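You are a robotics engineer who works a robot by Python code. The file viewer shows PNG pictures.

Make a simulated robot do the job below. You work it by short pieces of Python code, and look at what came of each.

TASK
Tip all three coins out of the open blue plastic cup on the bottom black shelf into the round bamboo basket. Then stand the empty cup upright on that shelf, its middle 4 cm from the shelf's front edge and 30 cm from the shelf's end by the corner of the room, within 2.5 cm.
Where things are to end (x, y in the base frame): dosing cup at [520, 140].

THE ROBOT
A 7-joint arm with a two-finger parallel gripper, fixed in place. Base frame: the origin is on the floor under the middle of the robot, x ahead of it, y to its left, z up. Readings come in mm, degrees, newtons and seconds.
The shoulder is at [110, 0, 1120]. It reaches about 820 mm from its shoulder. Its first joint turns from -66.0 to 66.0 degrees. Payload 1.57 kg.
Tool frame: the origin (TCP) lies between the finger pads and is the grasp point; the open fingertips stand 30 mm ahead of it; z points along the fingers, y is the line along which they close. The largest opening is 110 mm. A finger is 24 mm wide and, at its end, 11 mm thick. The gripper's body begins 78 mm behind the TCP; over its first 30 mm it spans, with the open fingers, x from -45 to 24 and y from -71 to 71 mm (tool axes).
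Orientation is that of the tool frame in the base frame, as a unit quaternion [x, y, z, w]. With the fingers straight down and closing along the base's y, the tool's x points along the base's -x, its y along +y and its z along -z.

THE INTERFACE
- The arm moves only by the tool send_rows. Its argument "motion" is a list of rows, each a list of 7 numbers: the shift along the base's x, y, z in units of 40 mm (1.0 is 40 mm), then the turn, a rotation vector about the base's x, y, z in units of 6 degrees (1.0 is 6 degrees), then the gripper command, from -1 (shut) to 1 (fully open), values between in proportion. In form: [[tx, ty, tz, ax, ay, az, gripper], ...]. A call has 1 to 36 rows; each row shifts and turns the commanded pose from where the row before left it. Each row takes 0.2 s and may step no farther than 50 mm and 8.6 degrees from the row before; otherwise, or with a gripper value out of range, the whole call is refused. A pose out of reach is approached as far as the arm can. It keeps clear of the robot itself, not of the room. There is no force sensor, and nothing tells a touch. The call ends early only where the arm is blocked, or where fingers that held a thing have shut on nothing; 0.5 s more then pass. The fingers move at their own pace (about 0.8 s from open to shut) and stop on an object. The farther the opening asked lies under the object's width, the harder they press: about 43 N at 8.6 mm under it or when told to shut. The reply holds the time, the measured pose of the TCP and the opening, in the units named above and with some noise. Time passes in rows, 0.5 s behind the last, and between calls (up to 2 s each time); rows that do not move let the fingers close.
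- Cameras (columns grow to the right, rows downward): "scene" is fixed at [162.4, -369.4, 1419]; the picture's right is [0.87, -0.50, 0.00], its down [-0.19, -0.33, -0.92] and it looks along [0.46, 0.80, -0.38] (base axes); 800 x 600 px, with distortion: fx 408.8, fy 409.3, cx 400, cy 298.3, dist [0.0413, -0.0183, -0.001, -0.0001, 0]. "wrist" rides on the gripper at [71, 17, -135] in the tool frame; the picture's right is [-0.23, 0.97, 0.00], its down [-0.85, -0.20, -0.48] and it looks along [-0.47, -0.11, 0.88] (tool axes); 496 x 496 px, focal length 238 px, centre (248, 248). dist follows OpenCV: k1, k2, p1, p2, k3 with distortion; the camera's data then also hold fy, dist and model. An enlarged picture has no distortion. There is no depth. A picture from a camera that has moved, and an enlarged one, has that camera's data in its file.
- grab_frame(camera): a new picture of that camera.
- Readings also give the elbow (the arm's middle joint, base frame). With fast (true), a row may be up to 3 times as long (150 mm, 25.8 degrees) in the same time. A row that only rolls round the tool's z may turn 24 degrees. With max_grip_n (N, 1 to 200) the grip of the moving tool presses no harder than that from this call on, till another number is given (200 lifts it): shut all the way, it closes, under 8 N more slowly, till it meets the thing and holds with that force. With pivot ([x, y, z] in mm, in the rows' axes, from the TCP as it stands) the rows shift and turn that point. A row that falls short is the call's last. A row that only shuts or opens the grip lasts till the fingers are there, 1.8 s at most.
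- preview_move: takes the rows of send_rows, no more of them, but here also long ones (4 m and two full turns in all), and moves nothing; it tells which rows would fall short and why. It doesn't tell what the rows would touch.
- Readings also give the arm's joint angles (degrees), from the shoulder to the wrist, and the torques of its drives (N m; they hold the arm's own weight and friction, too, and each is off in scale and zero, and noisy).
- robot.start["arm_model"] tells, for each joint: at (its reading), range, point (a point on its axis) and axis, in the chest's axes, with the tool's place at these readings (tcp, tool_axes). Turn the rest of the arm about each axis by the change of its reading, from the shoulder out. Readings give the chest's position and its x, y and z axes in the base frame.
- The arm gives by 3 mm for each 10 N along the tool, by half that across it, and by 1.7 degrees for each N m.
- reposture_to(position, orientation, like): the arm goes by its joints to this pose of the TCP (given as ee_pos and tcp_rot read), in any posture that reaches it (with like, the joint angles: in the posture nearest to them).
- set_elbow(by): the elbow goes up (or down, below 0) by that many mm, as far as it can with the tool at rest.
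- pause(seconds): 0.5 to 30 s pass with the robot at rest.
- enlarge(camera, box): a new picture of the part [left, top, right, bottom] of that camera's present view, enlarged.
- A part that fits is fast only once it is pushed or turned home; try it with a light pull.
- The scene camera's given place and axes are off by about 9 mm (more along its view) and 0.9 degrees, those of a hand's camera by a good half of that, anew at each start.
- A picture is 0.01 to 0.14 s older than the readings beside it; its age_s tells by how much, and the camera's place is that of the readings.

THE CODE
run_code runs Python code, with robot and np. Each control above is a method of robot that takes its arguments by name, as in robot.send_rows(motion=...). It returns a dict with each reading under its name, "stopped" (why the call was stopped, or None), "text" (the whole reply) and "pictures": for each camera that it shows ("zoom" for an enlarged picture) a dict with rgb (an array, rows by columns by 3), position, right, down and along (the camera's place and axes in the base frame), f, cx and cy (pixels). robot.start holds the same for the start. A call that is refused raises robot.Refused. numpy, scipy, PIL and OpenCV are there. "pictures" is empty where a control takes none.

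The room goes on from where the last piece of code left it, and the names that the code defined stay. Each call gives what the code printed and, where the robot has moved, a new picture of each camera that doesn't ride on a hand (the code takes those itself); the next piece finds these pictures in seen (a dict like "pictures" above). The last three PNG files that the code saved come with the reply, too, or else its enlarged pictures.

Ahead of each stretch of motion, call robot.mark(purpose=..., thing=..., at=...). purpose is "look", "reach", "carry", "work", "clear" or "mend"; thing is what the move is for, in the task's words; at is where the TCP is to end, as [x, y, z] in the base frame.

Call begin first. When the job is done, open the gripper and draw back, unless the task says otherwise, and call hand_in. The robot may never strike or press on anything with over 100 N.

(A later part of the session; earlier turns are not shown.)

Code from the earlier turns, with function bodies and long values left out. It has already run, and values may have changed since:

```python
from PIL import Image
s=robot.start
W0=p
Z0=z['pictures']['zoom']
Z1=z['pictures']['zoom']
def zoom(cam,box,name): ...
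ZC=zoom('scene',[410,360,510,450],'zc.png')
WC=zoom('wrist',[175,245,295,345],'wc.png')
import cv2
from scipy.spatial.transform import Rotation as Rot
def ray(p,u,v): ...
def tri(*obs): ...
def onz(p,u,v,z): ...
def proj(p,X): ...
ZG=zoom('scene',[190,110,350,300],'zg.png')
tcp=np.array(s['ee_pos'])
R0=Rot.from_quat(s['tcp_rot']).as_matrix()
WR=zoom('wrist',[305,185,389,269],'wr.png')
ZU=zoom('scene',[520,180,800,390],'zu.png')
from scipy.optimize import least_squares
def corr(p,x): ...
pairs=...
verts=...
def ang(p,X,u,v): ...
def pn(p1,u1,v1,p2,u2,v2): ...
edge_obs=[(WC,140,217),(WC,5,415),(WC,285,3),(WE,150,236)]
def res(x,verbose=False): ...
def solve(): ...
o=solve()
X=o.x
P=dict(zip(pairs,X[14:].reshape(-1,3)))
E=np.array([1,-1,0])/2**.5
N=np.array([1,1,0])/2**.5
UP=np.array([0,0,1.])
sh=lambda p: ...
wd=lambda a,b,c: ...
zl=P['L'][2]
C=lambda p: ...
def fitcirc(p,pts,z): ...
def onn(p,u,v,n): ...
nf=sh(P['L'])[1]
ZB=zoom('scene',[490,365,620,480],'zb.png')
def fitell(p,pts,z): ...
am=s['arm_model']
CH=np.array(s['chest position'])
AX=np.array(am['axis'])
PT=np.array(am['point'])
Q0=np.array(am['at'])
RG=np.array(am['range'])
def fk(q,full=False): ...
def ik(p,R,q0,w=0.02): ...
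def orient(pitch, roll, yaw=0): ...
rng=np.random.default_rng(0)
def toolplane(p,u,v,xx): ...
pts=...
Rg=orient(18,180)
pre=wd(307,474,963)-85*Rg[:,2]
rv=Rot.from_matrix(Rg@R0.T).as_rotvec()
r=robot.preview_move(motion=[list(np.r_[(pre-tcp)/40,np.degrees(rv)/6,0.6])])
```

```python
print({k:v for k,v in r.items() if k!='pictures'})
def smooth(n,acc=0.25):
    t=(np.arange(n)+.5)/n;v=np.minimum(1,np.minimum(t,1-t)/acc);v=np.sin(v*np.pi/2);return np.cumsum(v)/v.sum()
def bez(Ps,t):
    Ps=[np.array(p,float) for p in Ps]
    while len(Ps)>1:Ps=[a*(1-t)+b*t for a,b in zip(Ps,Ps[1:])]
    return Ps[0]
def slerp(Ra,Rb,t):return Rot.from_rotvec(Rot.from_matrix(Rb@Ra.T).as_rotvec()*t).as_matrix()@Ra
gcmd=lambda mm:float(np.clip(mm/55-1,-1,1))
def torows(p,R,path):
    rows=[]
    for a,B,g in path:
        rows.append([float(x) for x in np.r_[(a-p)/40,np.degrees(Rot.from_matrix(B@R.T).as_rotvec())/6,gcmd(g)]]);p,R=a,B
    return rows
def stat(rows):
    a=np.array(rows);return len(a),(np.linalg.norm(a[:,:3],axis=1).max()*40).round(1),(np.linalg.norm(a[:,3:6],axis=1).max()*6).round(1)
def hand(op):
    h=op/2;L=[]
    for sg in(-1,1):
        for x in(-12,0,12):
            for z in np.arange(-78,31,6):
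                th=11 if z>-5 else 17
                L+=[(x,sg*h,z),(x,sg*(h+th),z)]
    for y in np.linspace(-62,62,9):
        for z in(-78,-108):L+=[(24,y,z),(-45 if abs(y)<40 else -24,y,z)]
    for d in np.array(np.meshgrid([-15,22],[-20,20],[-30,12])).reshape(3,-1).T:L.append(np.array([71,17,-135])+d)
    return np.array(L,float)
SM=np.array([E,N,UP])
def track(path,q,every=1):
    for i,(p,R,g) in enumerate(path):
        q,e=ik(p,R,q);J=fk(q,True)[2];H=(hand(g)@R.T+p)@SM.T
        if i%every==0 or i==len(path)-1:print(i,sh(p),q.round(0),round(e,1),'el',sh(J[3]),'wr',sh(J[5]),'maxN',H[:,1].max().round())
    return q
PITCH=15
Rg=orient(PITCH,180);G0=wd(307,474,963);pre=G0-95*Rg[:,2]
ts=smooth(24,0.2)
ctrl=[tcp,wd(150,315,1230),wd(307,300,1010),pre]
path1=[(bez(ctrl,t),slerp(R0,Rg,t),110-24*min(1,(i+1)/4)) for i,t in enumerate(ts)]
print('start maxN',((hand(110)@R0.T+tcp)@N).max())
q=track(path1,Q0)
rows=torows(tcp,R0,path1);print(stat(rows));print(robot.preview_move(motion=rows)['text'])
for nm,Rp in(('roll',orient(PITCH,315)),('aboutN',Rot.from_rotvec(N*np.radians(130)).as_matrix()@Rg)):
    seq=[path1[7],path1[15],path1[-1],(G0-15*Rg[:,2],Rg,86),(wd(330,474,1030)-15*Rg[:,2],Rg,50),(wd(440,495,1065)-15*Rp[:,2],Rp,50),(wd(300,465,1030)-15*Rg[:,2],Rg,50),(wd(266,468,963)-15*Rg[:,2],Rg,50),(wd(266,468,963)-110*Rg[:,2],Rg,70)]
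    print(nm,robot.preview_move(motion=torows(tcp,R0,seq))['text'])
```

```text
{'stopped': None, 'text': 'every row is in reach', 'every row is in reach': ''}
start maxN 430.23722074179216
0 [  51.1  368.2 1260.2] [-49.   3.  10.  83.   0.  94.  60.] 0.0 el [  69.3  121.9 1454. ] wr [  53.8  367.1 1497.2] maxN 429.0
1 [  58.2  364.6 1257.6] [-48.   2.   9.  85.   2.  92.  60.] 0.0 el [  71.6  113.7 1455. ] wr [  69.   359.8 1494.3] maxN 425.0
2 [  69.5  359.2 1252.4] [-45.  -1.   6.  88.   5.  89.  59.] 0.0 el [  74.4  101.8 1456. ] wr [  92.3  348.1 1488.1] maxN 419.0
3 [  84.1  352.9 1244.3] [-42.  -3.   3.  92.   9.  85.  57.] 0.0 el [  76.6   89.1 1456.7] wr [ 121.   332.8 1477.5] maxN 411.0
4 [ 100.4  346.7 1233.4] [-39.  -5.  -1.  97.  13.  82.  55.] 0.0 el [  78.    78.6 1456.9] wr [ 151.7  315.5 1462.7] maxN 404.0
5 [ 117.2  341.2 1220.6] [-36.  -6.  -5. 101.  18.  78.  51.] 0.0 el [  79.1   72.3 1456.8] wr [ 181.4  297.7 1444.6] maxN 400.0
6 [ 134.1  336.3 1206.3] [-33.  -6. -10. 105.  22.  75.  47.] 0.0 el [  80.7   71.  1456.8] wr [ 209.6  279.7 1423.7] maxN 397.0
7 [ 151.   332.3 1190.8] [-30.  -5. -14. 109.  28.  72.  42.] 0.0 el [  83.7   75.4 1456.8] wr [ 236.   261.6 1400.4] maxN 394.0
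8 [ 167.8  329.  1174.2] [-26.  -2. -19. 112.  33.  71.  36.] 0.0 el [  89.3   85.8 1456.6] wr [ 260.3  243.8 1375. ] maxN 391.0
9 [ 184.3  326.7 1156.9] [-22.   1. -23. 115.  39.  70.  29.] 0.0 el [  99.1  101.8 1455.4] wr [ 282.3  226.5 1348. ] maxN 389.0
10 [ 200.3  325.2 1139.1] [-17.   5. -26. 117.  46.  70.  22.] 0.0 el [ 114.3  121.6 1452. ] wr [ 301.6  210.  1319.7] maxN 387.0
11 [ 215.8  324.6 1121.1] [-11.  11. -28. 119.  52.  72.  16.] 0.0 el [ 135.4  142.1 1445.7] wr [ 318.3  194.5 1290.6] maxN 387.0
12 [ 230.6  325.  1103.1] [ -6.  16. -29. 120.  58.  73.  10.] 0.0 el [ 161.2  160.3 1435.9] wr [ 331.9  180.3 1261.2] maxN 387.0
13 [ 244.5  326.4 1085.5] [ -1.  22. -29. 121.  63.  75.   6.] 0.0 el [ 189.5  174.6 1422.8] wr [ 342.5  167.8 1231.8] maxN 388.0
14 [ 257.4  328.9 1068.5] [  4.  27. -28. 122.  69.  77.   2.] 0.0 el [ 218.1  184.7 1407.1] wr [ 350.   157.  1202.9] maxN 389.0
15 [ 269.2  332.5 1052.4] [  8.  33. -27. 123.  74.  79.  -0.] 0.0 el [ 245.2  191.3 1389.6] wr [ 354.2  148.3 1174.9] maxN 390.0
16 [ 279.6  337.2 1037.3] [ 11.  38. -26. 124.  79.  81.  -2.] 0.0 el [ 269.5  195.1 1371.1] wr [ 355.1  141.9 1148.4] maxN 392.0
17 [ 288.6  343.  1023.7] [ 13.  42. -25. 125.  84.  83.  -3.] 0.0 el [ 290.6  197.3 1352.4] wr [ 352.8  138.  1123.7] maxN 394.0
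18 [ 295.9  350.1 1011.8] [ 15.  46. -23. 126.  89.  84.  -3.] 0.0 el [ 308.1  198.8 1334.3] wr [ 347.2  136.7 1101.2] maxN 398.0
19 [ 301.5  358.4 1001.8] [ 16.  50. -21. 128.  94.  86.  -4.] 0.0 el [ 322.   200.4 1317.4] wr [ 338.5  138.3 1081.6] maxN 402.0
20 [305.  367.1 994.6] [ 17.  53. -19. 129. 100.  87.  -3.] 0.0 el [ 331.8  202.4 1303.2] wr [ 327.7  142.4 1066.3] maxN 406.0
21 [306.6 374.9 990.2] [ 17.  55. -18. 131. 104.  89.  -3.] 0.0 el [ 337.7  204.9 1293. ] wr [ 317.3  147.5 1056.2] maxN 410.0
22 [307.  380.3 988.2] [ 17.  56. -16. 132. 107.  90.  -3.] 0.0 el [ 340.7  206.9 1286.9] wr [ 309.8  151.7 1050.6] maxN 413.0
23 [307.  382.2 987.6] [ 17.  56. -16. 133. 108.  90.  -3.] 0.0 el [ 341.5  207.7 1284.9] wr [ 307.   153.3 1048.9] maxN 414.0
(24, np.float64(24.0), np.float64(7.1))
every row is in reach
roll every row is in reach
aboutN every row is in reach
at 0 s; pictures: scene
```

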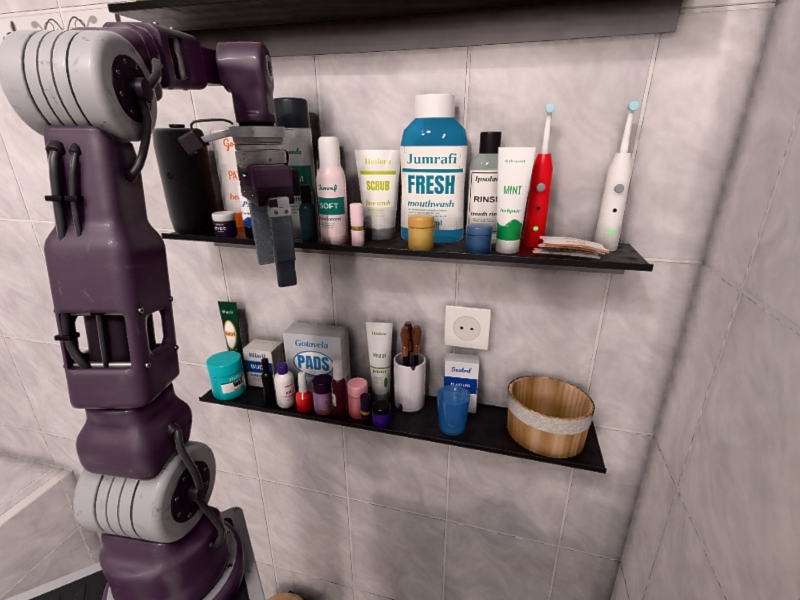

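```python
def pose(r):return np.array(r['ee_pos']),Rot.from_quat(r['tcp_rot']).as_matrix()
def wz(box,name=None):
    z=robot.enlarge(camera='wrist',box=box)['pictures']['zoom'];z['cam']='w';z['Rt']=pose(last)[1]
    if name:Image.fromarray(z['rgb']).save(name)
    return z
def wv(name):
    z=robot.grab_frame(camera='wrist')['pictures']['wrist'];z['cam']='w';z['Rt']=pose(last)[1]
    Image.fromarray(z['rgb']).resize((992,992),Image.LANCZOS).save(name);return z
robot.mark(purpose='reach',thing='blue plastic cup',at=[float(v) for v in (G0-15*Rg[:,2]).round()])
last=robot.send_rows(motion=rows);print(last['text']);print(sh(last['ee_pos']),sh(last['elbow']))
cur=(pre,Rg)
W1=wv('w1.png')
```

```text
t: 5.2
ee_pos: [487.4, 52.2, 986.5]
tcp_rot: [0.733, 0.303, 0.563, -0.232]
opening: 86.2
joint angles: [16.6, 56.7, -17.0, 132.6, 108.4, 91.0, -3.1]
joint torques: [-0.83, -7.12, -0.47, 0.74, -0.24, 0.89, -0.05]
elbow: [390.8, -90.8, 1285.1]
joints allow a turn about the tool's z of: [200.0, -180.0]
chest position: [110.1, 0.6, 1119.4]
chest axes: [[1.0, 0.0, 0.0], [0.0, 1.0, 0.0], [0.0, 0.0, 1.0]]
[307.7 381.6 986.5] [ 340.5  212.1 1285.1]
at 5 s; pictures: scene, w1.png
```

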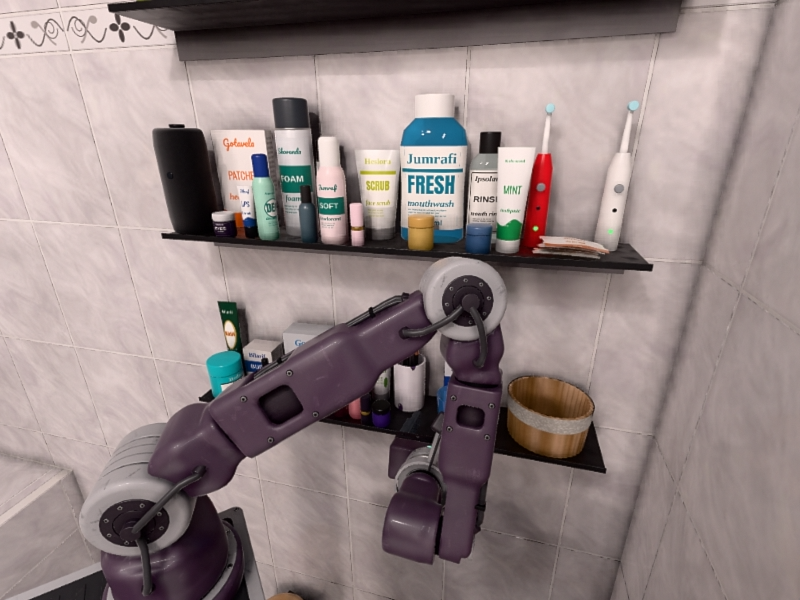

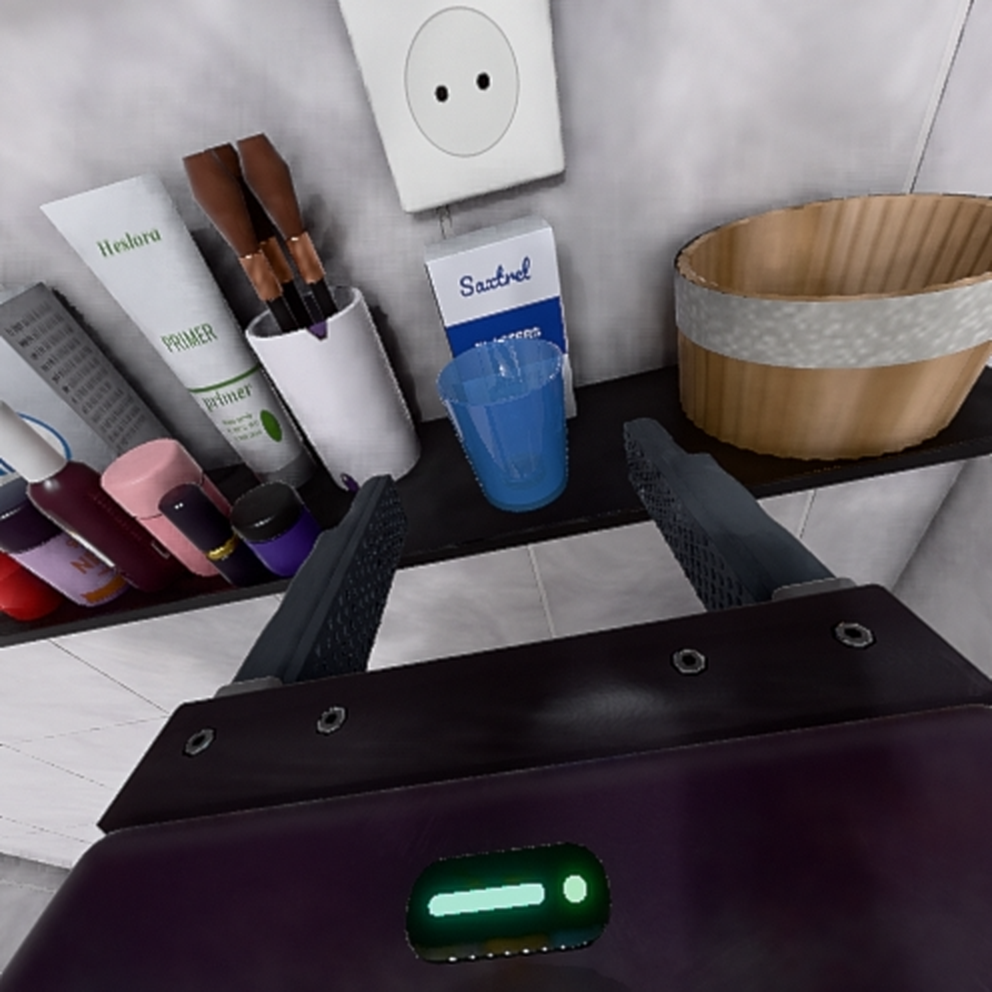

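```python
A1=wz([190,140,314,264]);A2=wz([110,130,234,254]);A3=wz([180,15,304,139]);A4=wz([320,80,496,256])
Image.fromarray(np.vstack([np.hstack([A1['rgb'],A2['rgb']]),np.hstack([A3['rgb'],A4['rgb']])])).save('a.png')
for k,p in(('cuprim',A1),('coin',A1),('chipT',A2),('chipB',A2)):print(k,proj(C(p),P[k]).round(1))
```

```text
cuprim [217.4 165.6]
coin [267.6 364.2]
chipT [173.3 125.2]
chipB [237.8 436.2]
at 5 s; pictures: a.png
```

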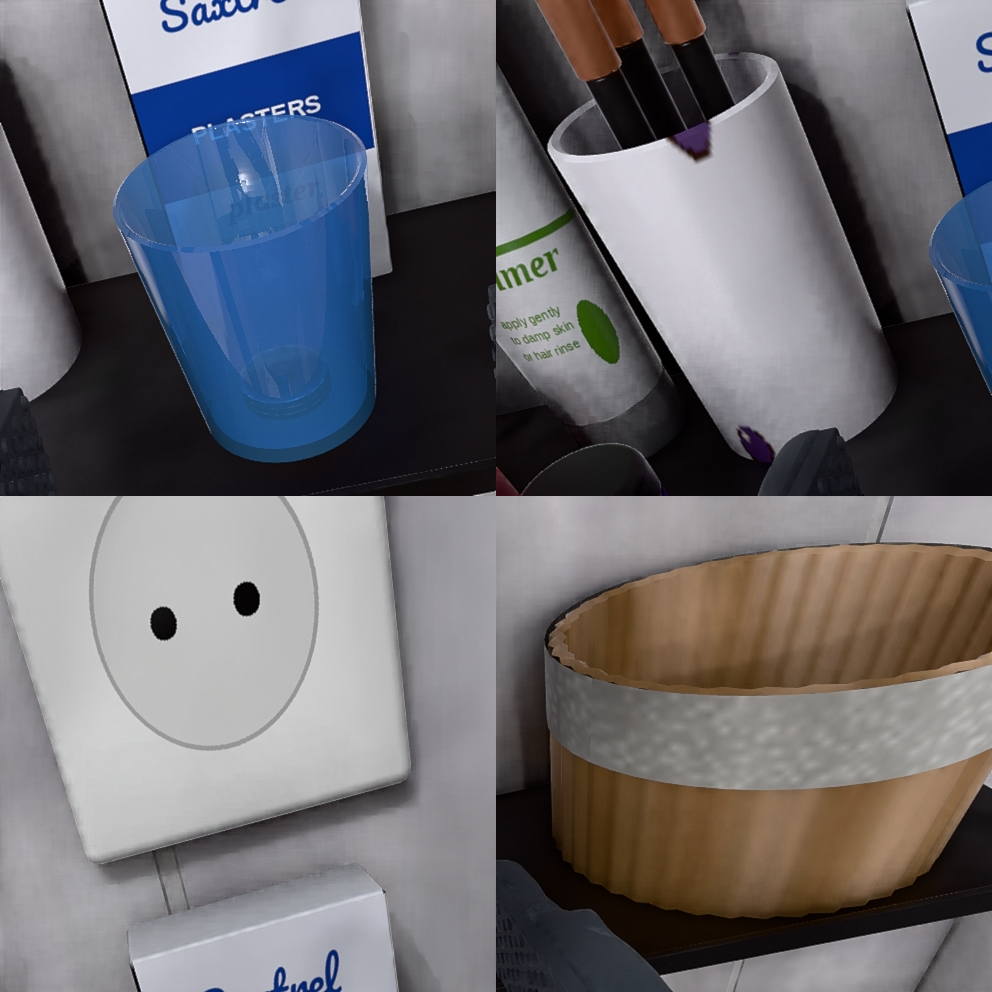

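```python
pairs['cuprim'].append((A1,239,177));pairs['coin'].append((A1,284,374));pairs['chipT'].append((A2,198,140));pairs['chipB'].append((A2,260,445))
pairs['h1']=[(Z0,253,86.5),(A3,163,127.5)];pairs['h2']=[(Z0,285.5,90),(A3,246.5,103)]
pairs['plBR']=[(ZC,503,354),(A1,391,271)]
pairs['plblueTL']=[(ZC,296,108),(A1,132,93)];pairs['plblueTR']=[(ZC,518,129),(A1,360,31)];pairs['plblueBR']=[(ZC,511,229),(A1,374,148)]
pairs['jar']=[(Z1,573,361),(W1,265/2,508/2),(WC,315,62)]
pairs['pink']=[(Z1,504,296),(W1,139/2,465/2)]
edge_obs+=[(A1,400,478)]
o=solve();X=o.x;res(X,True);print(X[:14].round(2),o.cost)
P=dict(zip(pairs,X[14:].reshape(-1,3)))
sd=np.sqrt(np.diag(np.linalg.inv(o.jac.T@o.jac)))[14:].reshape(-1,3)
for (k,v),d in zip(P.items(),sd):print(k,v.round(1),sh(v),d.round(1))
zl=P['L'][2];zs=P['plBR'][2]
print('R',sh(onz(C(Z0),695,517,zl)),'Rback',sh(onz(C(Z0),657,374,zs)))
print('cup rim',fitcirc(C(ZC),[(244,226),(300,174),(355,167),(420,183),(470,240),(440,284),(360,300),(290,282)],P['cuprim'][2]))
print('cup rim w',fitcirc(C(A1),[(113,210),(130,240),(180,251),(260,236),(330,205),(367,160),(340,122),(280,113),(200,130),(140,167)],P['cuprim'][2]))
for z in (zs-2,zs,zs+2):
  print('cup base',fitcirc(C(ZC),[(260,452),(285,486),(350,504),(410,490),(434,460)],z),fitcirc(C(A1),[(212,438),(240,458),(285,462),(340,446),(373,410)],z))
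print('purple jar',fitcirc(C(Z1),[(548,408),(558,420),(575,424),(590,420),(598,408)],zs))
print('brush cup',fitcirc(C(Z1),[(613,355),(628,374),(655,380),(683,374),(697,357)],zs))
ptw=[(49,145),(80,105),(160,72),(280,52),(400,46),(490,52),(490,172),(400,188),(280,198),(160,197),(80,181)]
for z in(995,1000,1005):
    Q=np.array([sh(onz(C(ZB),u,v,z))[:2] for u,v in pts],np.float32);Q2=np.array([sh(onz(C(A4),u,v,z))[:2] for u,v in ptw],np.float32);print(z,np.hstack(cv2.fitEllipse(Q)).round(1),np.hstack(cv2.fitEllipse(Q2)).round(1))
```

```text
[[0.1, -0.7, 0.6], [1.4, -0.1, -0.3], [1.3, -1.5, 0.8], [-1.2, 1.6, 0.4], [-0.0], [0.6, 0.6], [0.4, -0.2], [-0.9, 0.2], [-0.4, -0.4], [0.3, 0.4], [-0.9, 0.2], [-0.6, -0.9], [0.4, -0.1], [0.2], [-0.7], [-1.1], [-0.4], [0.2], [-0.1], [-0.4, -0.2, 0.3], [-0.1, -0.2], [-0.0, 0.3], [0.0, 0.2], [-0.3, -0.2], [0.0, -0.1], [0.3, -0.0], [0.3, -0.1], [-0.0, -0.6], [-0.0, -0.2], [0.4, 0.3], [0.2, 0.2], [-0.3, -0.0], [0.3, -0.5], [-0.4, -0.5], [0.4, -0.0], [-0.0, -0.3], [-0.1, 0.1], [0.0, 0.1], [-0.1, 0.1], [0.0, 0.2], [0.7, -0.2], [-0.1, -0.5], [-0.3, 0.1], [0.0, 0.3], [-0.4, 0.1], [0.1, 0.4], [0.3, 0.1], [-0.1, 0.0], [0.0, 0.0], [-0.0, -0.0], [-0.0, -0.0], [0.0, 0.0], [-0.0, -0.0], [0.0, -0.0], [-0.0, -0.0], [0.0, 0.0], [-0.0, -0.1], [0.0, 0.0], [0.6, 0.4], [-0.3, -0.2], [0.2, -0.3], [-0.2, 0.4], [-0.0, -0.3], [0.2], [0.0], [0.1], [-1.0], [0.3]]
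[ 6.200e-01 -4.780e+00  3.910e+00  8.200e-01 -4.000e-02 -1.900e-01
  5.100e+00 -5.900e+00  3.040e+00 -4.900e-01  6.300e-01  1.400e-01
  2.990e+01 -4.516e+01] 12.108820632630879
cuprim [555.9 116.  989.2] [311.  475.1 989.2] [1.8 1.7 1.6]
coin [556.1 117.1 928.7] [310.4 476.  928.7] [2.  1.8 2.3]
chipT [ 517.6  190.8 1017.3] [ 231.1  500.9 1017.3] [1.2 1.7 1.2]
chipB [498.7 208.1 926.3] [205.5 499.8 926.3] [1.4 2.  2. ]
L [162.4 451.  925.7] [-204.   433.7  925.7] [1.5 2.3 2.2]
teal [219.5 446.5 997.4] [-160.5  471.   997.4] [1.3 2.4 2.5]
roll [ 310.9  343.4 1011.5] [ -23.   462.7 1011.5] [1.1 1.8 2.1]
red [ 338.2  309.8 1001.1] [  20.   458.2 1001.1] [1.2 1.7 2.1]
b1 [ 258.8  450.8 1008.9] [-135.8  501.7 1008.9] [1.3 2.5 2.5]
b2 [ 305.9  406.1 1009.8] [ -70.8  503.4 1009.8] [1.3 2.2 2.4]
b3 [ 290.4  481.6 1010.2] [-135.2  545.9 1010.2] [1.4 2.9 2.7]
h1 [ 612.5  172.1 1084.7] [ 311.4  554.8 1084.7] [2.6 2.7 1. ]
h2 [ 626.4  158.7 1084.5] [ 330.7  555.1 1084.5] [2.7 2.5 1. ]
plBR [624.7 131.  913.3] [349.1 534.4 913.3] [7.7 6.8 7.4]
plblueTL [571.8 165.9 995.6] [287.  521.6 995.6] [4.4 5.7 3.4]
plblueTR [621.2 127.8 993.5] [348.8 529.6 993.5] [4.5 3.8 2.8]
plblueBR [623.4 130.1 957.9] [348.8 532.8 957.9] [5.9 5.1 4.5]
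jar [450.1 194.2 955.5] [180.9 455.6 955.5] [1.  1.7 1.7]
pink [423.1 241.1 987.4] [128.7 469.7 987.4] [1.  3.5 2. ]
R [562.6 429.6 925.7] Rback [566.8 565.3 913.3]
cup rim (array([311. , 475.7, 989.2]), np.float64(30.2), np.float64(0.19))
cup rim w (array([310.6, 476. , 989.2]), np.float64(29.3), np.float64(0.78))
cup base (array([309.7, 484.8, 911.3]), np.float64(24.7), np.float64(0.3)) (array([309.7, 485.2, 911.3]), np.float64(25.5), np.float64(0.2))
cup base (array([310. , 482.3, 913.3]), np.float64(24.6), np.float64(0.32)) (array([309.7, 482.9, 913.3]), np.float64(25.2), np.float64(0.21))
cup base (array([310.3, 479.9, 915.3]), np.float64(24.5), np.float64(0.29)) (array([309.8, 480.5, 915.3]), np.float64(24.9), np.float64(0.2))
purple jar (array([177.3, 462.4, 913.3]), np.float64(16.7), np.float64(0.46))
brush cup (array([216.1, 533.3, 913.3]), np.float64(30.0), np.float64(0.05))
995 [475.  504.6 127.8 143.3  68.8] [476.4 508.2 128.8 144.9  64.1]
1000 [473.9 496.9 126.4 141.6  68.8] [468.4 496.4 122.4 137.5  64.2]
1005 [472.8 489.3 124.8 140.   68.8] [460.5 484.7 115.8 130.3  64.1]
at 5 s; pictures: none, as the robot has not moved
```

```python
ZS=919.3;BACK=13
G0=wd(310.5,475.7,958);pg=G0-BACK*Rg[:,2]
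pp=cur[0]
path=[(bez([pp,pg-45*Rg[:,2],pg],t),Rg,86) for t in smooth(7,0.35)]
rows=torows(*cur,path)+[[0,0,0,0,0,0,-1]]
print(stat(rows))
robot.mark(purpose='reach',thing='blue plastic cup',at=[float(v) for v in pg.round()])
last=robot.send_rows(motion=rows,max_grip_n=14);print(last['text']);print(sh(last['ee_pos']),sh(pg))
cur=(pg,Rg)
W2=wv('w2.png')
```

```text
(8, np.float64(16.5), np.float64(0.0))
t: 9.5
ee_pos: [547.5, 107.2, 960.8]
tcp_rot: [0.733, 0.303, 0.563, -0.233]
opening: 55.6
joint angles: [7.9, 59.8, -10.2, 123.0, 121.4, 83.8, 2.6]
joint torques: [-0.65, -8.27, -0.15, -0.45, -0.13, 0.81, 0.04]
elbow: [412.5, -46.2, 1265.7]
joints allow a turn about the tool's z of: [260.0, -200.0]
chest position: [110.1, 0.6, 1119.4]
chest axes: [[1.0, 0.0, 0.0], [0.0, 1.0, 0.0], [0.0, 0.0, 1.0]]
[311.3 462.9 960.8] [310.5 463.1 961.4]
at 10 s; pictures: scene, w2.png
```

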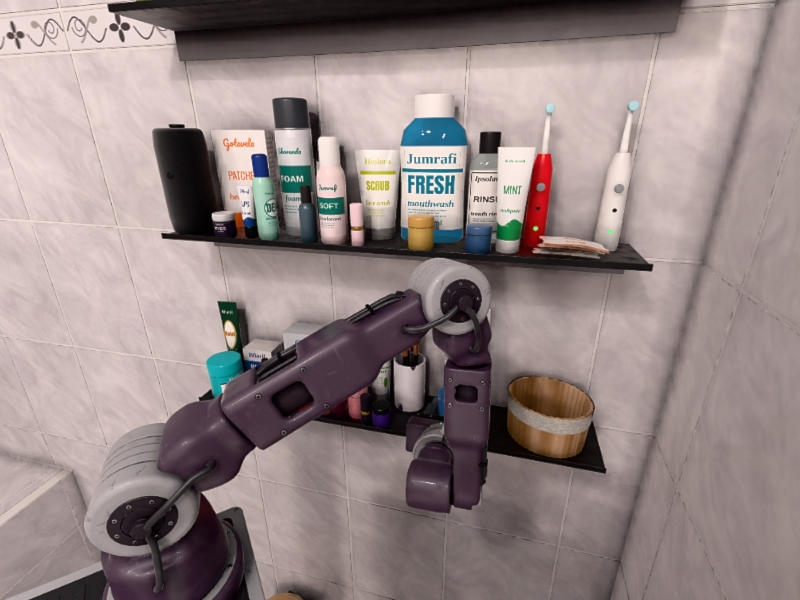

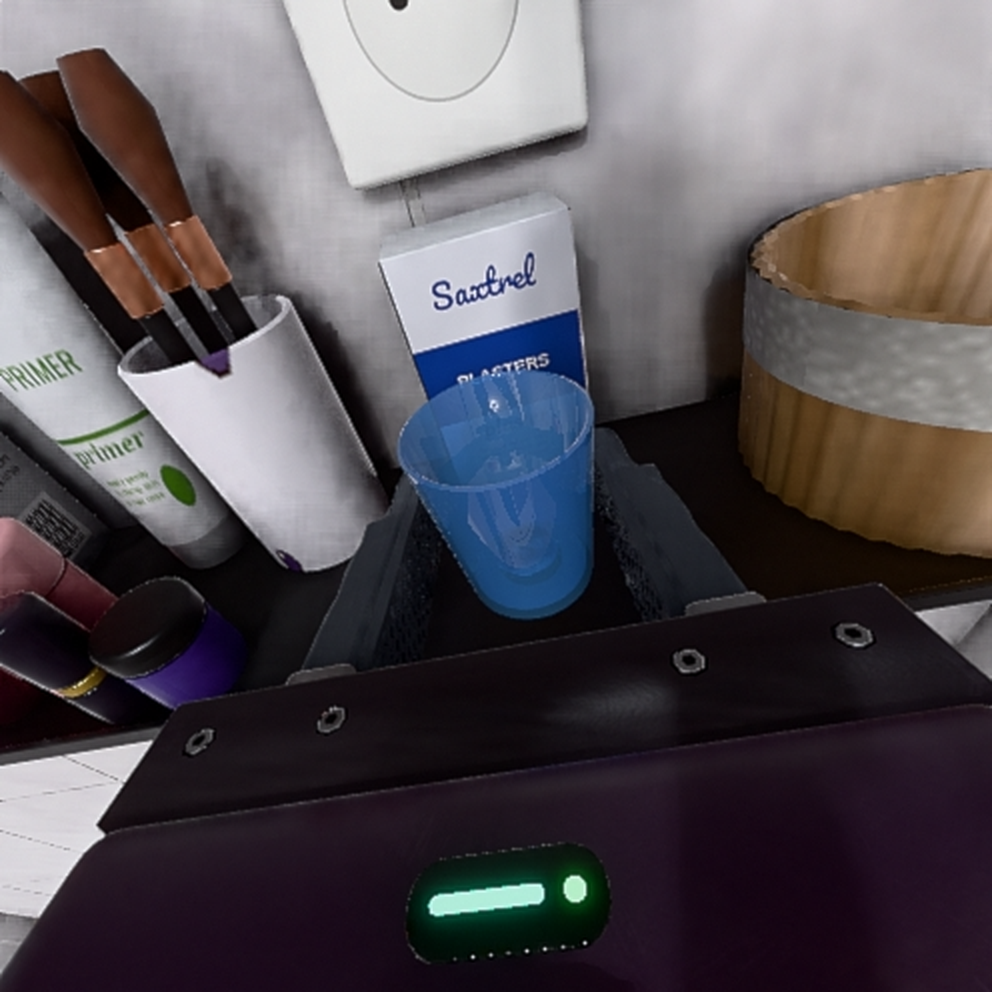

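```python
B1=wz([180,170,330,320])
pm,Rm=pose(last)
th=np.linspace(0,2*np.pi,48,endpoint=False)
def ring(c,r,z):return np.array([wd(c[0]+r*np.cos(t),c[1]+r*np.sin(t),z) for t in th])
CUPW=np.vstack([ring((310.8,475.7),24.3+5.7*k,ZS+70*k) for k in np.linspace(0,1,8)])
CUP=(CUPW-pm)@Rm
def ellr(z,d=0):
    a=np.radians(68-90);k=(z-ZS)/78
    u=(66.5+5*k+d)*np.cos(tt);v=(58.5+5*k+d)*np.sin(tt)
    return np.array([wd(474+x*np.cos(a)-y*np.sin(a),499+x*np.sin(a)+y*np.cos(a),z) for x,y in zip(u,v)])
tt=np.linspace(0,2*np.pi,160,endpoint=False)
def overlay(p,Pts,sc=1):
    im=cv2.resize(np.ascontiguousarray(p['rgb']),None,fx=sc,fy=sc,interpolation=cv2.INTER_CUBIC)
    for u,v in proj(C(p),Pts)*sc:cv2.circle(im,(int(round(u)),int(round(v))),1,(255,255,0),-1)
    return im
Image.fromarray(overlay(W2,np.vstack([CUPW[:48],CUPW[-48:],ellr(998),ellr(ZS),ring((217.5,525.5),29.6,ZS),ring((217.5,525.5),29.6,1020),ring((181,455.6),16.4,955.5)]),2)).save('ov.png')
from scipy.spatial import cKDTree
OB={'basket':np.vstack([ellr(z,d) for z in np.linspace(ZS,999,28) for d in(0,-6)]),
'brush':np.vstack([ring((217.5,525.5),29.6,z) for z in np.arange(ZS,1090,3)]),
'jar':np.vstack([ring((181,455.6),16.5,z) for z in np.arange(ZS,958,3)]),
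'plasters':np.array([wd(a,b,c) for a in np.arange(286,351,4) for b in np.arange(522,558,4) for c in np.arange(ZS,1032,4)]),
'socket':np.array([wd(a,547,c) for a in np.arange(279,364,4) for c in np.arange(1043,1128,4)])}
TR={k:cKDTree(v) for k,v in OB.items()}
def clear(p,R,op,cup=True):
    H=hand(op);H=(np.vstack([H,CUP]) if cup else H)@R.T+p
    d={k:int(t.query(H)[0].min()) for k,t in TR.items()};S=H@SM.T
    d['wall']=int(557-S[:,1].max());m=S[:,1]>428;d['shelf']=int(S[m,2].min()-ZS) if m.any() else 99
    return d
AXT=Rm.T@UP
def Rpour(a):   # a: degrees of roll; a little yaw keeps the mouth along the basket
    return orient(PITCH-5*a/135,180+a,yaw=12*a/135)
for a in(90,105,120,135):
    R=Rpour(a);rim=CUP[-48:]@R.T;i=rim[:,2].argmin();u=R@AXT
    print(a,'axis',(SM@u).round(2),'tilt',np.degrees(np.arccos(u[2])).round(),'lip',sh(rim[i]),CUP[-48:][i].round())
R=Rpour(120);LIP=CUP[-48:][(CUP[-48:]@R.T)[:,2].argmin()]
```

```text
90 axis [ 0.99 -0.12  0.05] tilt 87.0 lip [ 31.2   7.1 -30.3] [32. 29.  9.]
105 axis [ 0.97 -0.15 -0.2 ] tilt 101.0 lip [ 23.2   9.2 -37.7] [33. 28. 13.]
120 axis [ 0.89 -0.18 -0.43] tilt 115.0 lip [ 13.9  11.2 -42.7] [34. 27. 16.]
135 axis [ 0.75 -0.22 -0.63] tilt 129.0 lip [  4.   12.9 -45.2] [35. 25. 19.]
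at 10 s; pictures: ov.png
```

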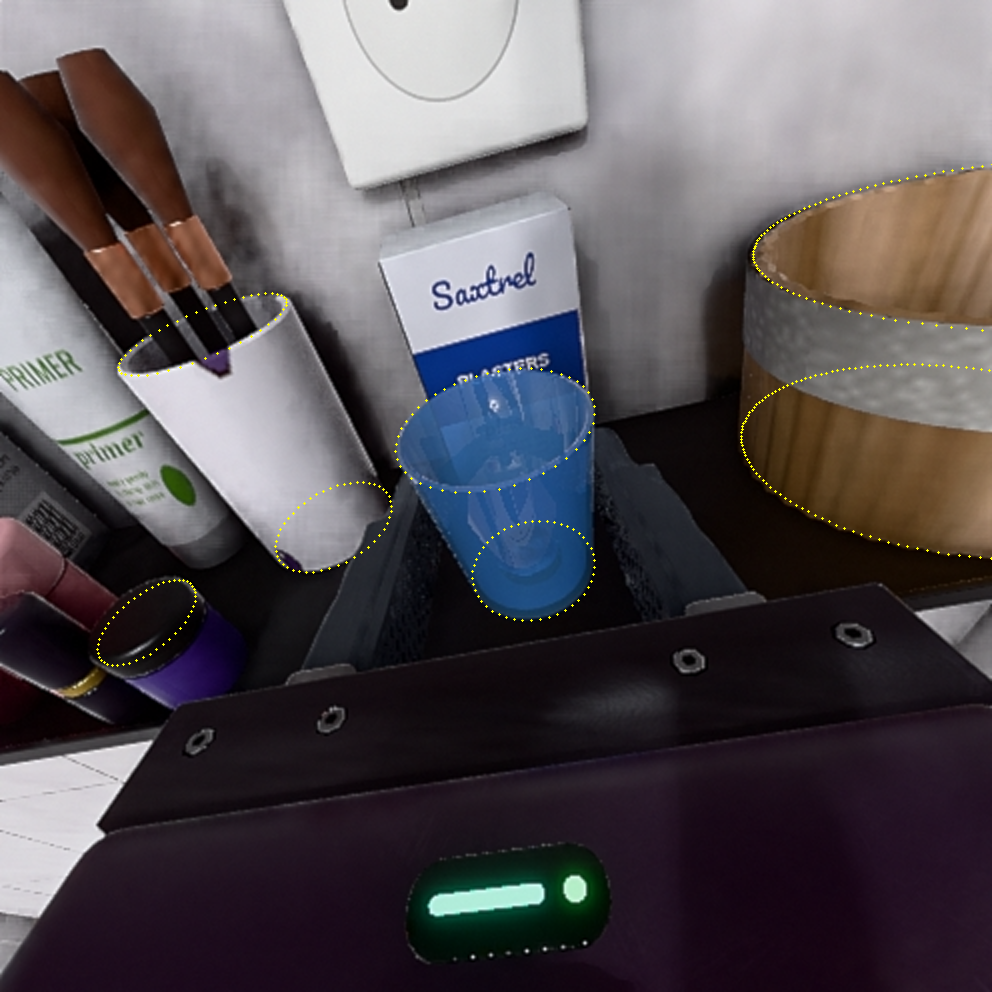

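```python
A0=40
pA=wd(402,486,1062)
ts=smooth(13,0.3)
def ss(t):t=np.clip(t,0,1);return t*t*(3-2*t)
pathA=[(bez([pg,pg+wd(0,-4,80),wd(345,468,1066),pA],t),Rpour(A0*np.clip((t-0.4)/0.6,0,1)),0) for t in ts]
ts=smooth(21,0.15)
pathB=[(bez([pA,wd(415,497,1052),wd(425,497,1048),wd(453,491,1051)],t),Rpour(A0+(135-A0)*t),0) for t in ts]
q=np.array(last['joint angles'])
for i,(p,R,g) in enumerate(pathA+pathB):
    q,e=ik(p,R,q);rim=CUP[-48:]@R.T+p
    print(i,sh(p),'tilt',np.degrees(np.arccos(min(1,(R@AXT)[2]))).round(),'lip',sh(rim[rim[:,2].argmin()]),list(clear(p,R,56).values()),q.round(),round(e,1))
rowsA=torows(*cur,pathA);rowsB=torows(*pathA[-1][:2],pathB);print(stat(rowsA),stat(rowsB))
print(robot.preview_move(motion=rowsA+rowsB)['text'])
```

```text
0 [310.5 462.9 966. ] tilt 0.0 lip [298.5 503.4 994.5] [56, 32, 68, 16, 63, 51, 5] [  8.  59. -10. 123. 121.  83.   3.] 0.0
1 [311.1 462.5 978.5] tilt 0.0 lip [ 299.   502.9 1007. ] [54, 33, 69, 16, 55, 51, 17] [  8.  56. -10. 124. 120.  82.   5.] 0.0
2 [313.  462.2 995.3] tilt 0.0 lip [ 301.   502.7 1023.7] [51, 35, 76, 17, 46, 52, 34] [  8.  53. -11. 125. 119.  81.   7.] 0.0
3 [ 317.   462.5 1012.2] tilt 0.0 lip [ 305.   503.  1040.6] [48, 38, 88, 17, 41, 51, 51] [  8.  50. -11. 125. 118.  79.  10.] 0.0
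4 [ 322.9  463.5 1026.6] tilt 0.0 lip [ 310.8  504.  1055. ] [43, 43, 101, 17, 40, 50, 65] [  8.  47. -11. 124. 117.  77.  13.] 0.0
5 [ 330.4  465.2 1038.3] tilt 3.0 lip [ 361.6  477.7 1065.1] [40, 50, 115, 17, 39, 49, 76] [  9.  45. -11. 122. 115.  76.  20.] 0.0
6 [ 339.7  467.6 1047.5] tilt 10.0 lip [ 373.8  479.3 1070.7] [36, 57, 126, 15, 36, 46, 83] [ 10.  44. -10. 119. 113.  74.  30.] 0.0
7 [ 350.6  470.5 1054.4] tilt 16.0 lip [ 387.3  481.6 1073.7] [32, 65, 137, 12, 34, 44, 88] [ 11.  43.  -9. 116. 111.  73.  40.] 0.0
8 [ 363.   474.1 1059. ] tilt 22.0 lip [ 401.8  484.5 1074.2] [29, 76, 150, 9, 31, 40, 92] [ 12.  43.  -9. 112. 109.  72.  49.] 0.0
9 [ 376.7  478.2 1061.6] tilt 29.0 lip [ 417.1  487.9 1072.5] [26, 89, 163, 7, 29, 36, 94] [ 13.  44.  -8. 108. 107.  71.  59.] 0.0
10 [ 389.5  482.1 1062.4] tilt 34.0 lip [ 430.9  491.2 1069.4] [22, 102, 175, 9, 27, 33, 95] [ 13.  45.  -8. 104. 105.  71.  67.] 0.0
11 [ 398.7  485.  1062.2] tilt 37.0 lip [ 440.5  493.7 1066.5] [18, 110, 184, 15, 26, 30, 95] [ 14.  46.  -8. 101. 104.  71.  73.] 0.0
12 [ 402.  486. 1062.] tilt 39.0 lip [ 443.9  494.6 1065.4] [17, 112, 187, 17, 26, 29, 95] [ 14.  47.  -7. 100. 104.  71.  75.] 0.0
13 [ 402.5  486.4 1061.6] tilt 40.0 lip [ 444.5  494.9 1064.1] [17, 113, 187, 17, 25, 29, 94] [ 14.  47.  -7. 100. 104.  71.  76.] 0.0
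14 [ 403.9  487.6 1060.6] tilt 43.0 lip [ 446.1  495.6 1060.6] [17, 113, 188, 18, 24, 28, 94] [ 14.  47.  -7.  99. 103.  71.  80.] 0.0
15 [ 405.8  489.  1059.2] tilt 48.0 lip [ 448.2  500.5 1055.7] [17, 114, 190, 20, 22, 26, 93] [ 14.  48.  -7.  98. 103.  71.  85.] 0.0
16 [ 407.8  490.3 1057.8] tilt 53.0 lip [ 449.9  501.3 1050.7] [16, 115, 192, 22, 21, 25, 93] [ 15.  49.  -6.  97. 102.  71.  91.] 0.0
17 [ 409.9  491.5 1056.6] tilt 58.0 lip [ 451.3  501.9 1045.8] [14, 117, 194, 24, 20, 24, 91] [ 15.  49.  -6.  95. 102.  71.  96.] 0.0
18 [ 411.9  492.4 1055.4] tilt 63.0 lip [ 452.4  502.3 1041.1] [11, 119, 196, 27, 19, 24, 90] [ 15.  50.  -5.  94. 101.  71. 102.] 0.0
19 [ 414.   493.3 1054.4] tilt 68.0 lip [ 453.2  502.6 1036.5] [9, 121, 197, 29, 19, 23, 88] [ 16.  51.  -5.  93. 101.  71. 107.] 0.0
20 [ 416.1  493.9 1053.5] tilt 72.0 lip [ 453.7  502.7 1032.2] [8, 124, 198, 31, 20, 22, 87] [ 16.  51.  -5.  92. 100.  72. 113.] 0.0
21 [ 418.3  494.4 1052.6] tilt 77.0 lip [ 454.1  502.7 1028.2] [7, 127, 200, 33, 21, 21, 87] [ 16.  52.  -4.  91.  99.  72. 118.] 0.0
22 [ 420.7  494.8 1051.9] tilt 82.0 lip [ 454.2  502.4 1024.4] [7, 131, 201, 35, 23, 21, 87] [ 17.  52.  -4.  90.  99.  72. 124.] 0.0
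23 [ 423.1  495.  1051.3] tilt 87.0 lip [ 454.3  502.1 1021. ] [8, 135, 203, 35, 25, 20, 87] [ 17.  53.  -4.  89.  98.  72. 130.] 0.0
24 [ 425.7  495.  1050.9] tilt 92.0 lip [ 454.7  505.4 1017.8] [9, 138, 204, 36, 27, 20, 86] [ 17.  53.  -4.  87.  98.  73. 135.] 0.0
25 [ 428.4  494.9 1050.5] tilt 97.0 lip [ 454.5  504.8 1014.9] [10, 139, 207, 37, 30, 19, 85] [ 18.  54.  -4.  86.  97.  73. 141.] 0.0
26 [ 431.3  494.7 1050.2] tilt 101.0 lip [ 454.4  503.9 1012.4] [10, 140, 209, 38, 32, 19, 85] [ 18.  55.  -3.  85.  96.  73. 147.] 0.0
27 [ 434.4  494.4 1050.1] tilt 106.0 lip [ 454.2  503.  1010.3] [11, 142, 213, 40, 35, 19, 85] [ 18.  55.  -3.  83.  96.  74. 153.] 0.0
28 [ 437.8  493.9 1050. ] tilt 111.0 lip [ 454.1  501.8 1008.7] [11, 145, 216, 43, 38, 19, 85] [ 19.  56.  -3.  82.  95.  74. 159.] 0.0
29 [ 441.3  493.3 1050.1] tilt 116.0 lip [ 454.9  504.4 1007.3] [11, 148, 221, 47, 41, 19, 86] [ 19.  56.  -3.  80.  94.  75. 165.] 0.0
30 [ 445.1  492.6 1050.3] tilt 120.0 lip [ 455.   503.1 1006.4] [13, 151, 225, 51, 44, 20, 87] [ 19.  57.  -3.  79.  94.  76. 171.] 0.0
31 [ 449.   491.8 1050.6] tilt 125.0 lip [ 455.4  501.7 1005.9] [14, 155, 227, 56, 48, 20, 86] [ 25.  57.   6.  80.  90.  70. 172.] 9.1
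32 [ 451.9  491.2 1050.9] tilt 128.0 lip [ 455.7  500.6 1005.8] [15, 158, 230, 60, 51, 20, 86] [ 27.  58.   9.  82.  90.  68. 172.] 17.7
33 [ 453.  491. 1051.] tilt 129.0 lip [ 457.   503.9 1005.8] [16, 159, 230, 61, 52, 20, 86] [ 28.  58.  11.  82.  90.  68. 172.] 20.7
(13, np.float64(17.4), np.float64(6.4)) (21, np.float64(3.9), np.float64(5.0))
every row is in reach
at 10 s; pictures: scene
```

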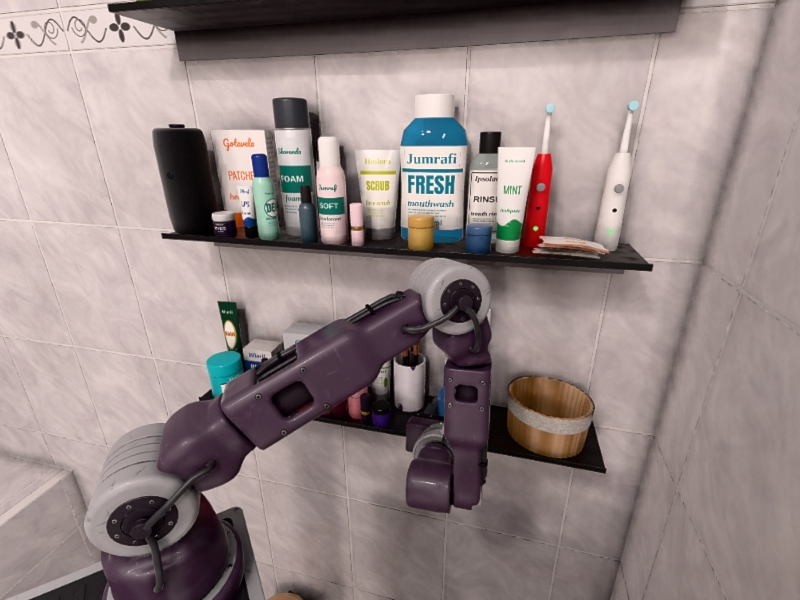

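```python
AE=130
def Rpour(a):return orient(PITCH-9*a/AE,180+a,yaw=8*a/AE)
pA=wd(404,482,1063)
ts=smooth(13,0.3)
pathA=[(bez([pg,pg+wd(0,-4,80),wd(350,455,1066),pA],t),Rpour(A0*np.clip((t-0.4)/0.6,0,1)),0) for t in ts]
ts=smooth(21,0.15)
pathB=[(bez([pA,wd(418,495,1058),wd(424,497,1050),wd(449,493,1051)],t),Rpour(A0+(AE-A0)*t),0) for t in ts]
q=np.array(last['joint angles'])
for i,(p,R,g) in enumerate(pathA+pathB):
    q,e=ik(p,R,q);rim=CUP[-48:]@R.T+p
    print(i,sh(p),'tilt',np.degrees(np.arccos(min(1,(R@AXT)[2]))).round(),(N@R@AXT).round(2),'lip',sh(rim[rim[:,2].argmin()]),list(clear(p,R,56).values()),q.round(),round(e,1))
rowsA=torows(*cur,pathA);rowsB=torows(*pathA[-1][:2],pathB);print(stat(rowsA),stat(rowsB))
print(robot.preview_move(motion=rowsA+rowsB)['text'])
```

```text
0 [310.5 462.9 966. ] tilt 0.0 0.0 lip [298.5 503.4 994.5] [56, 32, 68, 16, 63, 51, 5] [  8.  59. -10. 123. 121.  83.   3.] 0.0
1 [311.2 462.3 978.5] tilt 0.0 0.0 lip [ 299.1  502.7 1007. ] [54, 33, 69, 16, 55, 51, 17] [  8.  56. -11. 124. 120.  83.   5.] 0.0
2 [313.4 461.4 995.3] tilt 0.0 0.0 lip [ 301.3  501.8 1023.7] [51, 35, 76, 17, 47, 52, 34] [  8.  53. -11. 125. 119.  81.   7.] 0.0
3 [ 317.8  460.6 1012.2] tilt 0.0 0.0 lip [ 305.7  501.1 1040.7] [48, 39, 88, 19, 43, 53, 51] [  8.  50. -11. 125. 118.  79.  10.] 0.0
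4 [ 324.2  460.2 1026.6] tilt 0.0 0.0 lip [ 312.1  500.7 1055.1] [42, 45, 102, 21, 43, 53, 65] [  8.  47. -12. 124. 116.  78.  13.] 0.0
5 [ 332.3  460.5 1038.4] tilt 3.0 -0.0 lip [ 363.5  472.9 1065.2] [39, 53, 116, 22, 43, 53, 76] [  9.  45. -11. 122. 114.  76.  20.] 0.0
6 [ 342.1  461.6 1047.7] tilt 10.0 -0.01 lip [ 376.3  473.1 1070.9] [35, 61, 127, 21, 43, 53, 83] [ 10.  44. -10. 119. 112.  75.  29.] 0.0
7 [ 353.3  463.7 1054.6] tilt 16.0 -0.02 lip [ 390.1  474.3 1074. ] [32, 70, 139, 19, 41, 51, 89] [ 12.  43. -10. 116. 111.  74.  39.] 0.0
8 [ 365.9  466.9 1059.4] tilt 22.0 -0.04 lip [ 404.9  476.7 1074.7] [29, 81, 152, 16, 39, 48, 92] [ 13.  44.  -9. 113. 109.  73.  48.] 0.0
9 [ 379.6  471.4 1062.2] tilt 29.0 -0.05 lip [ 420.1  480.3 1073.2] [27, 94, 165, 13, 36, 44, 95] [ 14.  45.  -8. 109. 108.  73.  58.] 0.0
10 [ 392.1  476.4 1063.2] tilt 34.0 -0.06 lip [ 433.6  484.7 1070.3] [21, 106, 177, 15, 32, 39, 96] [ 14.  46.  -8. 105. 106.  72.  66.] 0.0
11 [ 400.8  480.4 1063.1] tilt 38.0 -0.07 lip [ 442.8  488.3 1067.6] [18, 113, 186, 19, 30, 35, 96] [ 15.  47.  -7. 102. 106.  72.  71.] 0.0
12 [ 404.  482. 1063.] tilt 39.0 -0.07 lip [ 446.1  489.7 1066.5] [17, 115, 189, 21, 29, 34, 96] [ 15.  47.  -7. 101. 105.  72.  73.] 0.0
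13 [ 404.5  482.5 1062.8] tilt 40.0 -0.07 lip [ 446.7  490.1 1065.5] [17, 115, 189, 21, 28, 33, 96] [ 15.  47.  -7. 101. 105.  72.  74.] 0.0
14 [ 406.   483.8 1062.2] tilt 43.0 -0.08 lip [ 448.3  491.1 1062.6] [17, 116, 191, 22, 27, 32, 96] [ 15.  48.  -7. 100. 105.  72.  78.] 0.0
15 [ 408.   485.6 1061.4] tilt 48.0 -0.09 lip [ 450.3  492.3 1058.5] [18, 117, 193, 24, 25, 30, 96] [ 15.  48.  -6.  99. 105.  72.  83.] 0.0
16 [ 410.   487.2 1060.5] tilt 52.0 -0.1 lip [ 452.   493.5 1054.1] [19, 118, 195, 26, 23, 28, 96] [ 16.  49.  -6.  98. 105.  72.  88.] 0.0
17 [ 411.9  488.7 1059.6] tilt 57.0 -0.11 lip [ 453.3  494.5 1049.8] [19, 119, 197, 29, 22, 27, 95] [ 16.  49.  -5.  97. 104.  72.  93.] 0.0
18 [ 413.8  490.  1058.7] tilt 62.0 -0.11 lip [ 454.8  499.3 1045.5] [17, 121, 198, 31, 22, 25, 94] [ 17.  50.  -5.  96. 104.  72.  98.] 0.0
19 [ 415.6  491.1 1057.8] tilt 66.0 -0.12 lip [ 455.5  500.  1041.2] [15, 123, 200, 34, 22, 24, 93] [ 17.  51.  -4.  95. 104.  72. 103.] 0.0
20 [ 417.5  492.1 1056.9] tilt 71.0 -0.13 lip [ 455.9  500.6 1037.1] [13, 126, 201, 35, 22, 22, 92] [ 17.  51.  -4.  94. 103.  72. 108.] 0.0
21 [ 419.4  492.9 1056. ] tilt 76.0 -0.14 lip [ 456.2  501.1 1033.1] [12, 129, 202, 37, 23, 21, 91] [ 18.  52.  -3.  94. 103.  72. 113.] 0.0
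22 [ 421.4  493.6 1055.2] tilt 81.0 -0.15 lip [ 456.2  501.4 1029.2] [11, 132, 203, 37, 25, 20, 91] [ 18.  52.  -3.  93. 103.  73. 118.] 0.0
23 [ 423.4  494.1 1054.4] tilt 85.0 -0.16 lip [ 456.   501.6 1025.6] [11, 135, 205, 37, 26, 19, 91] [ 18.  53.  -2.  92. 102.  73. 123.] 0.0
24 [ 425.6  494.5 1053.6] tilt 90.0 -0.16 lip [ 455.7  501.7 1022.3] [11, 139, 206, 37, 29, 19, 90] [ 19.  54.  -2.  91. 102.  73. 128.] 0.0
25 [ 427.8  494.7 1052.9] tilt 95.0 -0.17 lip [ 455.3  501.6 1019.2] [12, 139, 208, 37, 31, 18, 88] [ 19.  54.  -2.  90. 101.  73. 133.] 0.0
26 [ 430.3  494.8 1052.3] tilt 99.0 -0.18 lip [ 454.9  501.4 1016.4] [12, 140, 210, 38, 32, 18, 87] [ 20.  55.  -1.  89. 101.  73. 138.] 0.0
27 [ 432.9  494.8 1051.8] tilt 104.0 -0.18 lip [ 455.2  505.  1013.9] [11, 142, 213, 40, 34, 18, 87] [ 20.  55.  -1.  88. 100.  74. 144.] 0.0
28 [ 435.7  494.7 1051.4] tilt 108.0 -0.19 lip [ 454.9  504.6 1011.7] [10, 143, 216, 42, 36, 18, 86] [ 20.  56.  -1.  87. 100.  74. 149.] 0.0
29 [ 438.7  494.4 1051.1] tilt 113.0 -0.2 lip [ 454.6  504.  1009.9] [10, 146, 217, 45, 39, 18, 87] [ 21.  56.  -0.  85.  99.  74. 154.] 0.0
30 [ 442.  494. 1051.] tilt 118.0 -0.2 lip [ 454.5  503.4 1008.5] [11, 149, 218, 49, 42, 18, 87] [ 21.  57.  -0.  84.  99.  75. 160.] 0.0
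31 [ 445.4  493.5 1050.9] tilt 122.0 -0.21 lip [ 454.5  502.6 1007.6] [11, 152, 220, 53, 45, 18, 88] [ 21.  58.   0.  83.  98.  75. 165.] 0.0
32 [ 448.   493.2 1051. ] tilt 125.0 -0.21 lip [ 454.6  502.1 1007.2] [12, 155, 222, 56, 47, 18, 87] [ 22.  58.   0.  82.  98.  75. 169.] 0.0
33 [ 449.  493. 1051.] tilt 126.0 -0.22 lip [ 455.8  505.6 1007. ] [13, 156, 222, 58, 48, 19, 87] [ 22.  58.   0.  82.  98.  75. 170.] 0.0
(13, np.float64(17.5), np.float64(6.5)) (21, np.float64(3.4), np.float64(4.8))
every row is in reach
at 10 s; pictures: scene
```

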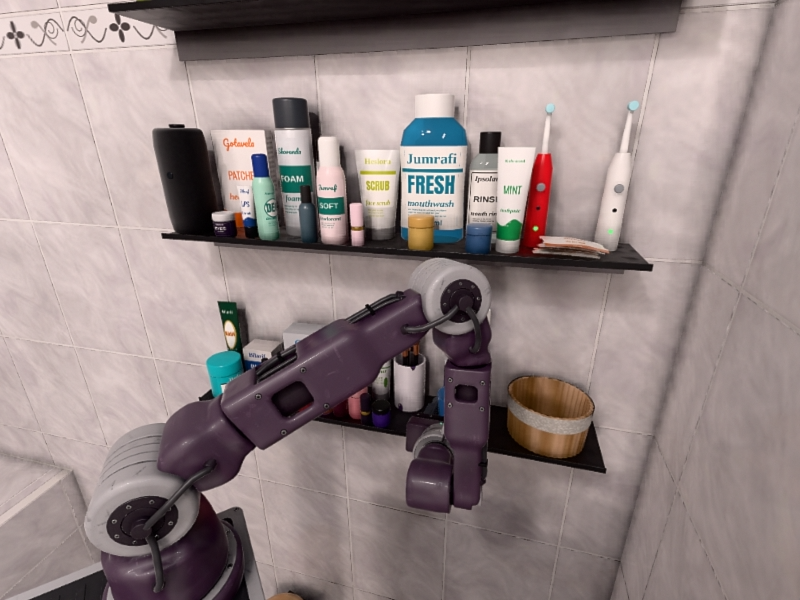

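```python
robot.mark(purpose='carry',thing='blue plastic cup with three coins, to the bamboo basket',at=[float(v) for v in pA.round()])
last=robot.send_rows(motion=rowsA);print(last['text']);print(sh(last['ee_pos']))
cur=pathA[-1][:2]
W3=wv('w3.png');p_,R_=pose(last)
Image.fromarray(overlay(W3,np.vstack([CUP[:48]@R_.T+p_,CUP[-48:]@R_.T+p_,ellr(998)]),2)).save('w3.png')
B2=wz([180,170,330,320],'b2.png')
```

```text
t: 12.4
ee_pos: [626.1, 56.8, 1062.3]
tcp_rot: [0.777, 0.052, 0.454, -0.434]
opening: 55.6
joint angles: [15.1, 47.0, -6.5, 101.3, 105.5, 71.4, 72.8]
joint torques: [-1.03, -9.47, -0.02, -3.21, 0.93, 0.71, -0.03]
elbow: [362.3, -68.1, 1328.5]
joints allow a turn about the tool's z of: [100.0, -270.0]
chest position: [110.1, 0.6, 1119.4]
chest axes: [[1.0, 0.0, 0.0], [0.0, 1.0, 0.0], [0.0, 0.0, 1.0]]
[ 402.6  482.9 1062.3]
at 12 s; pictures: scene, w3.png, b2.png
```

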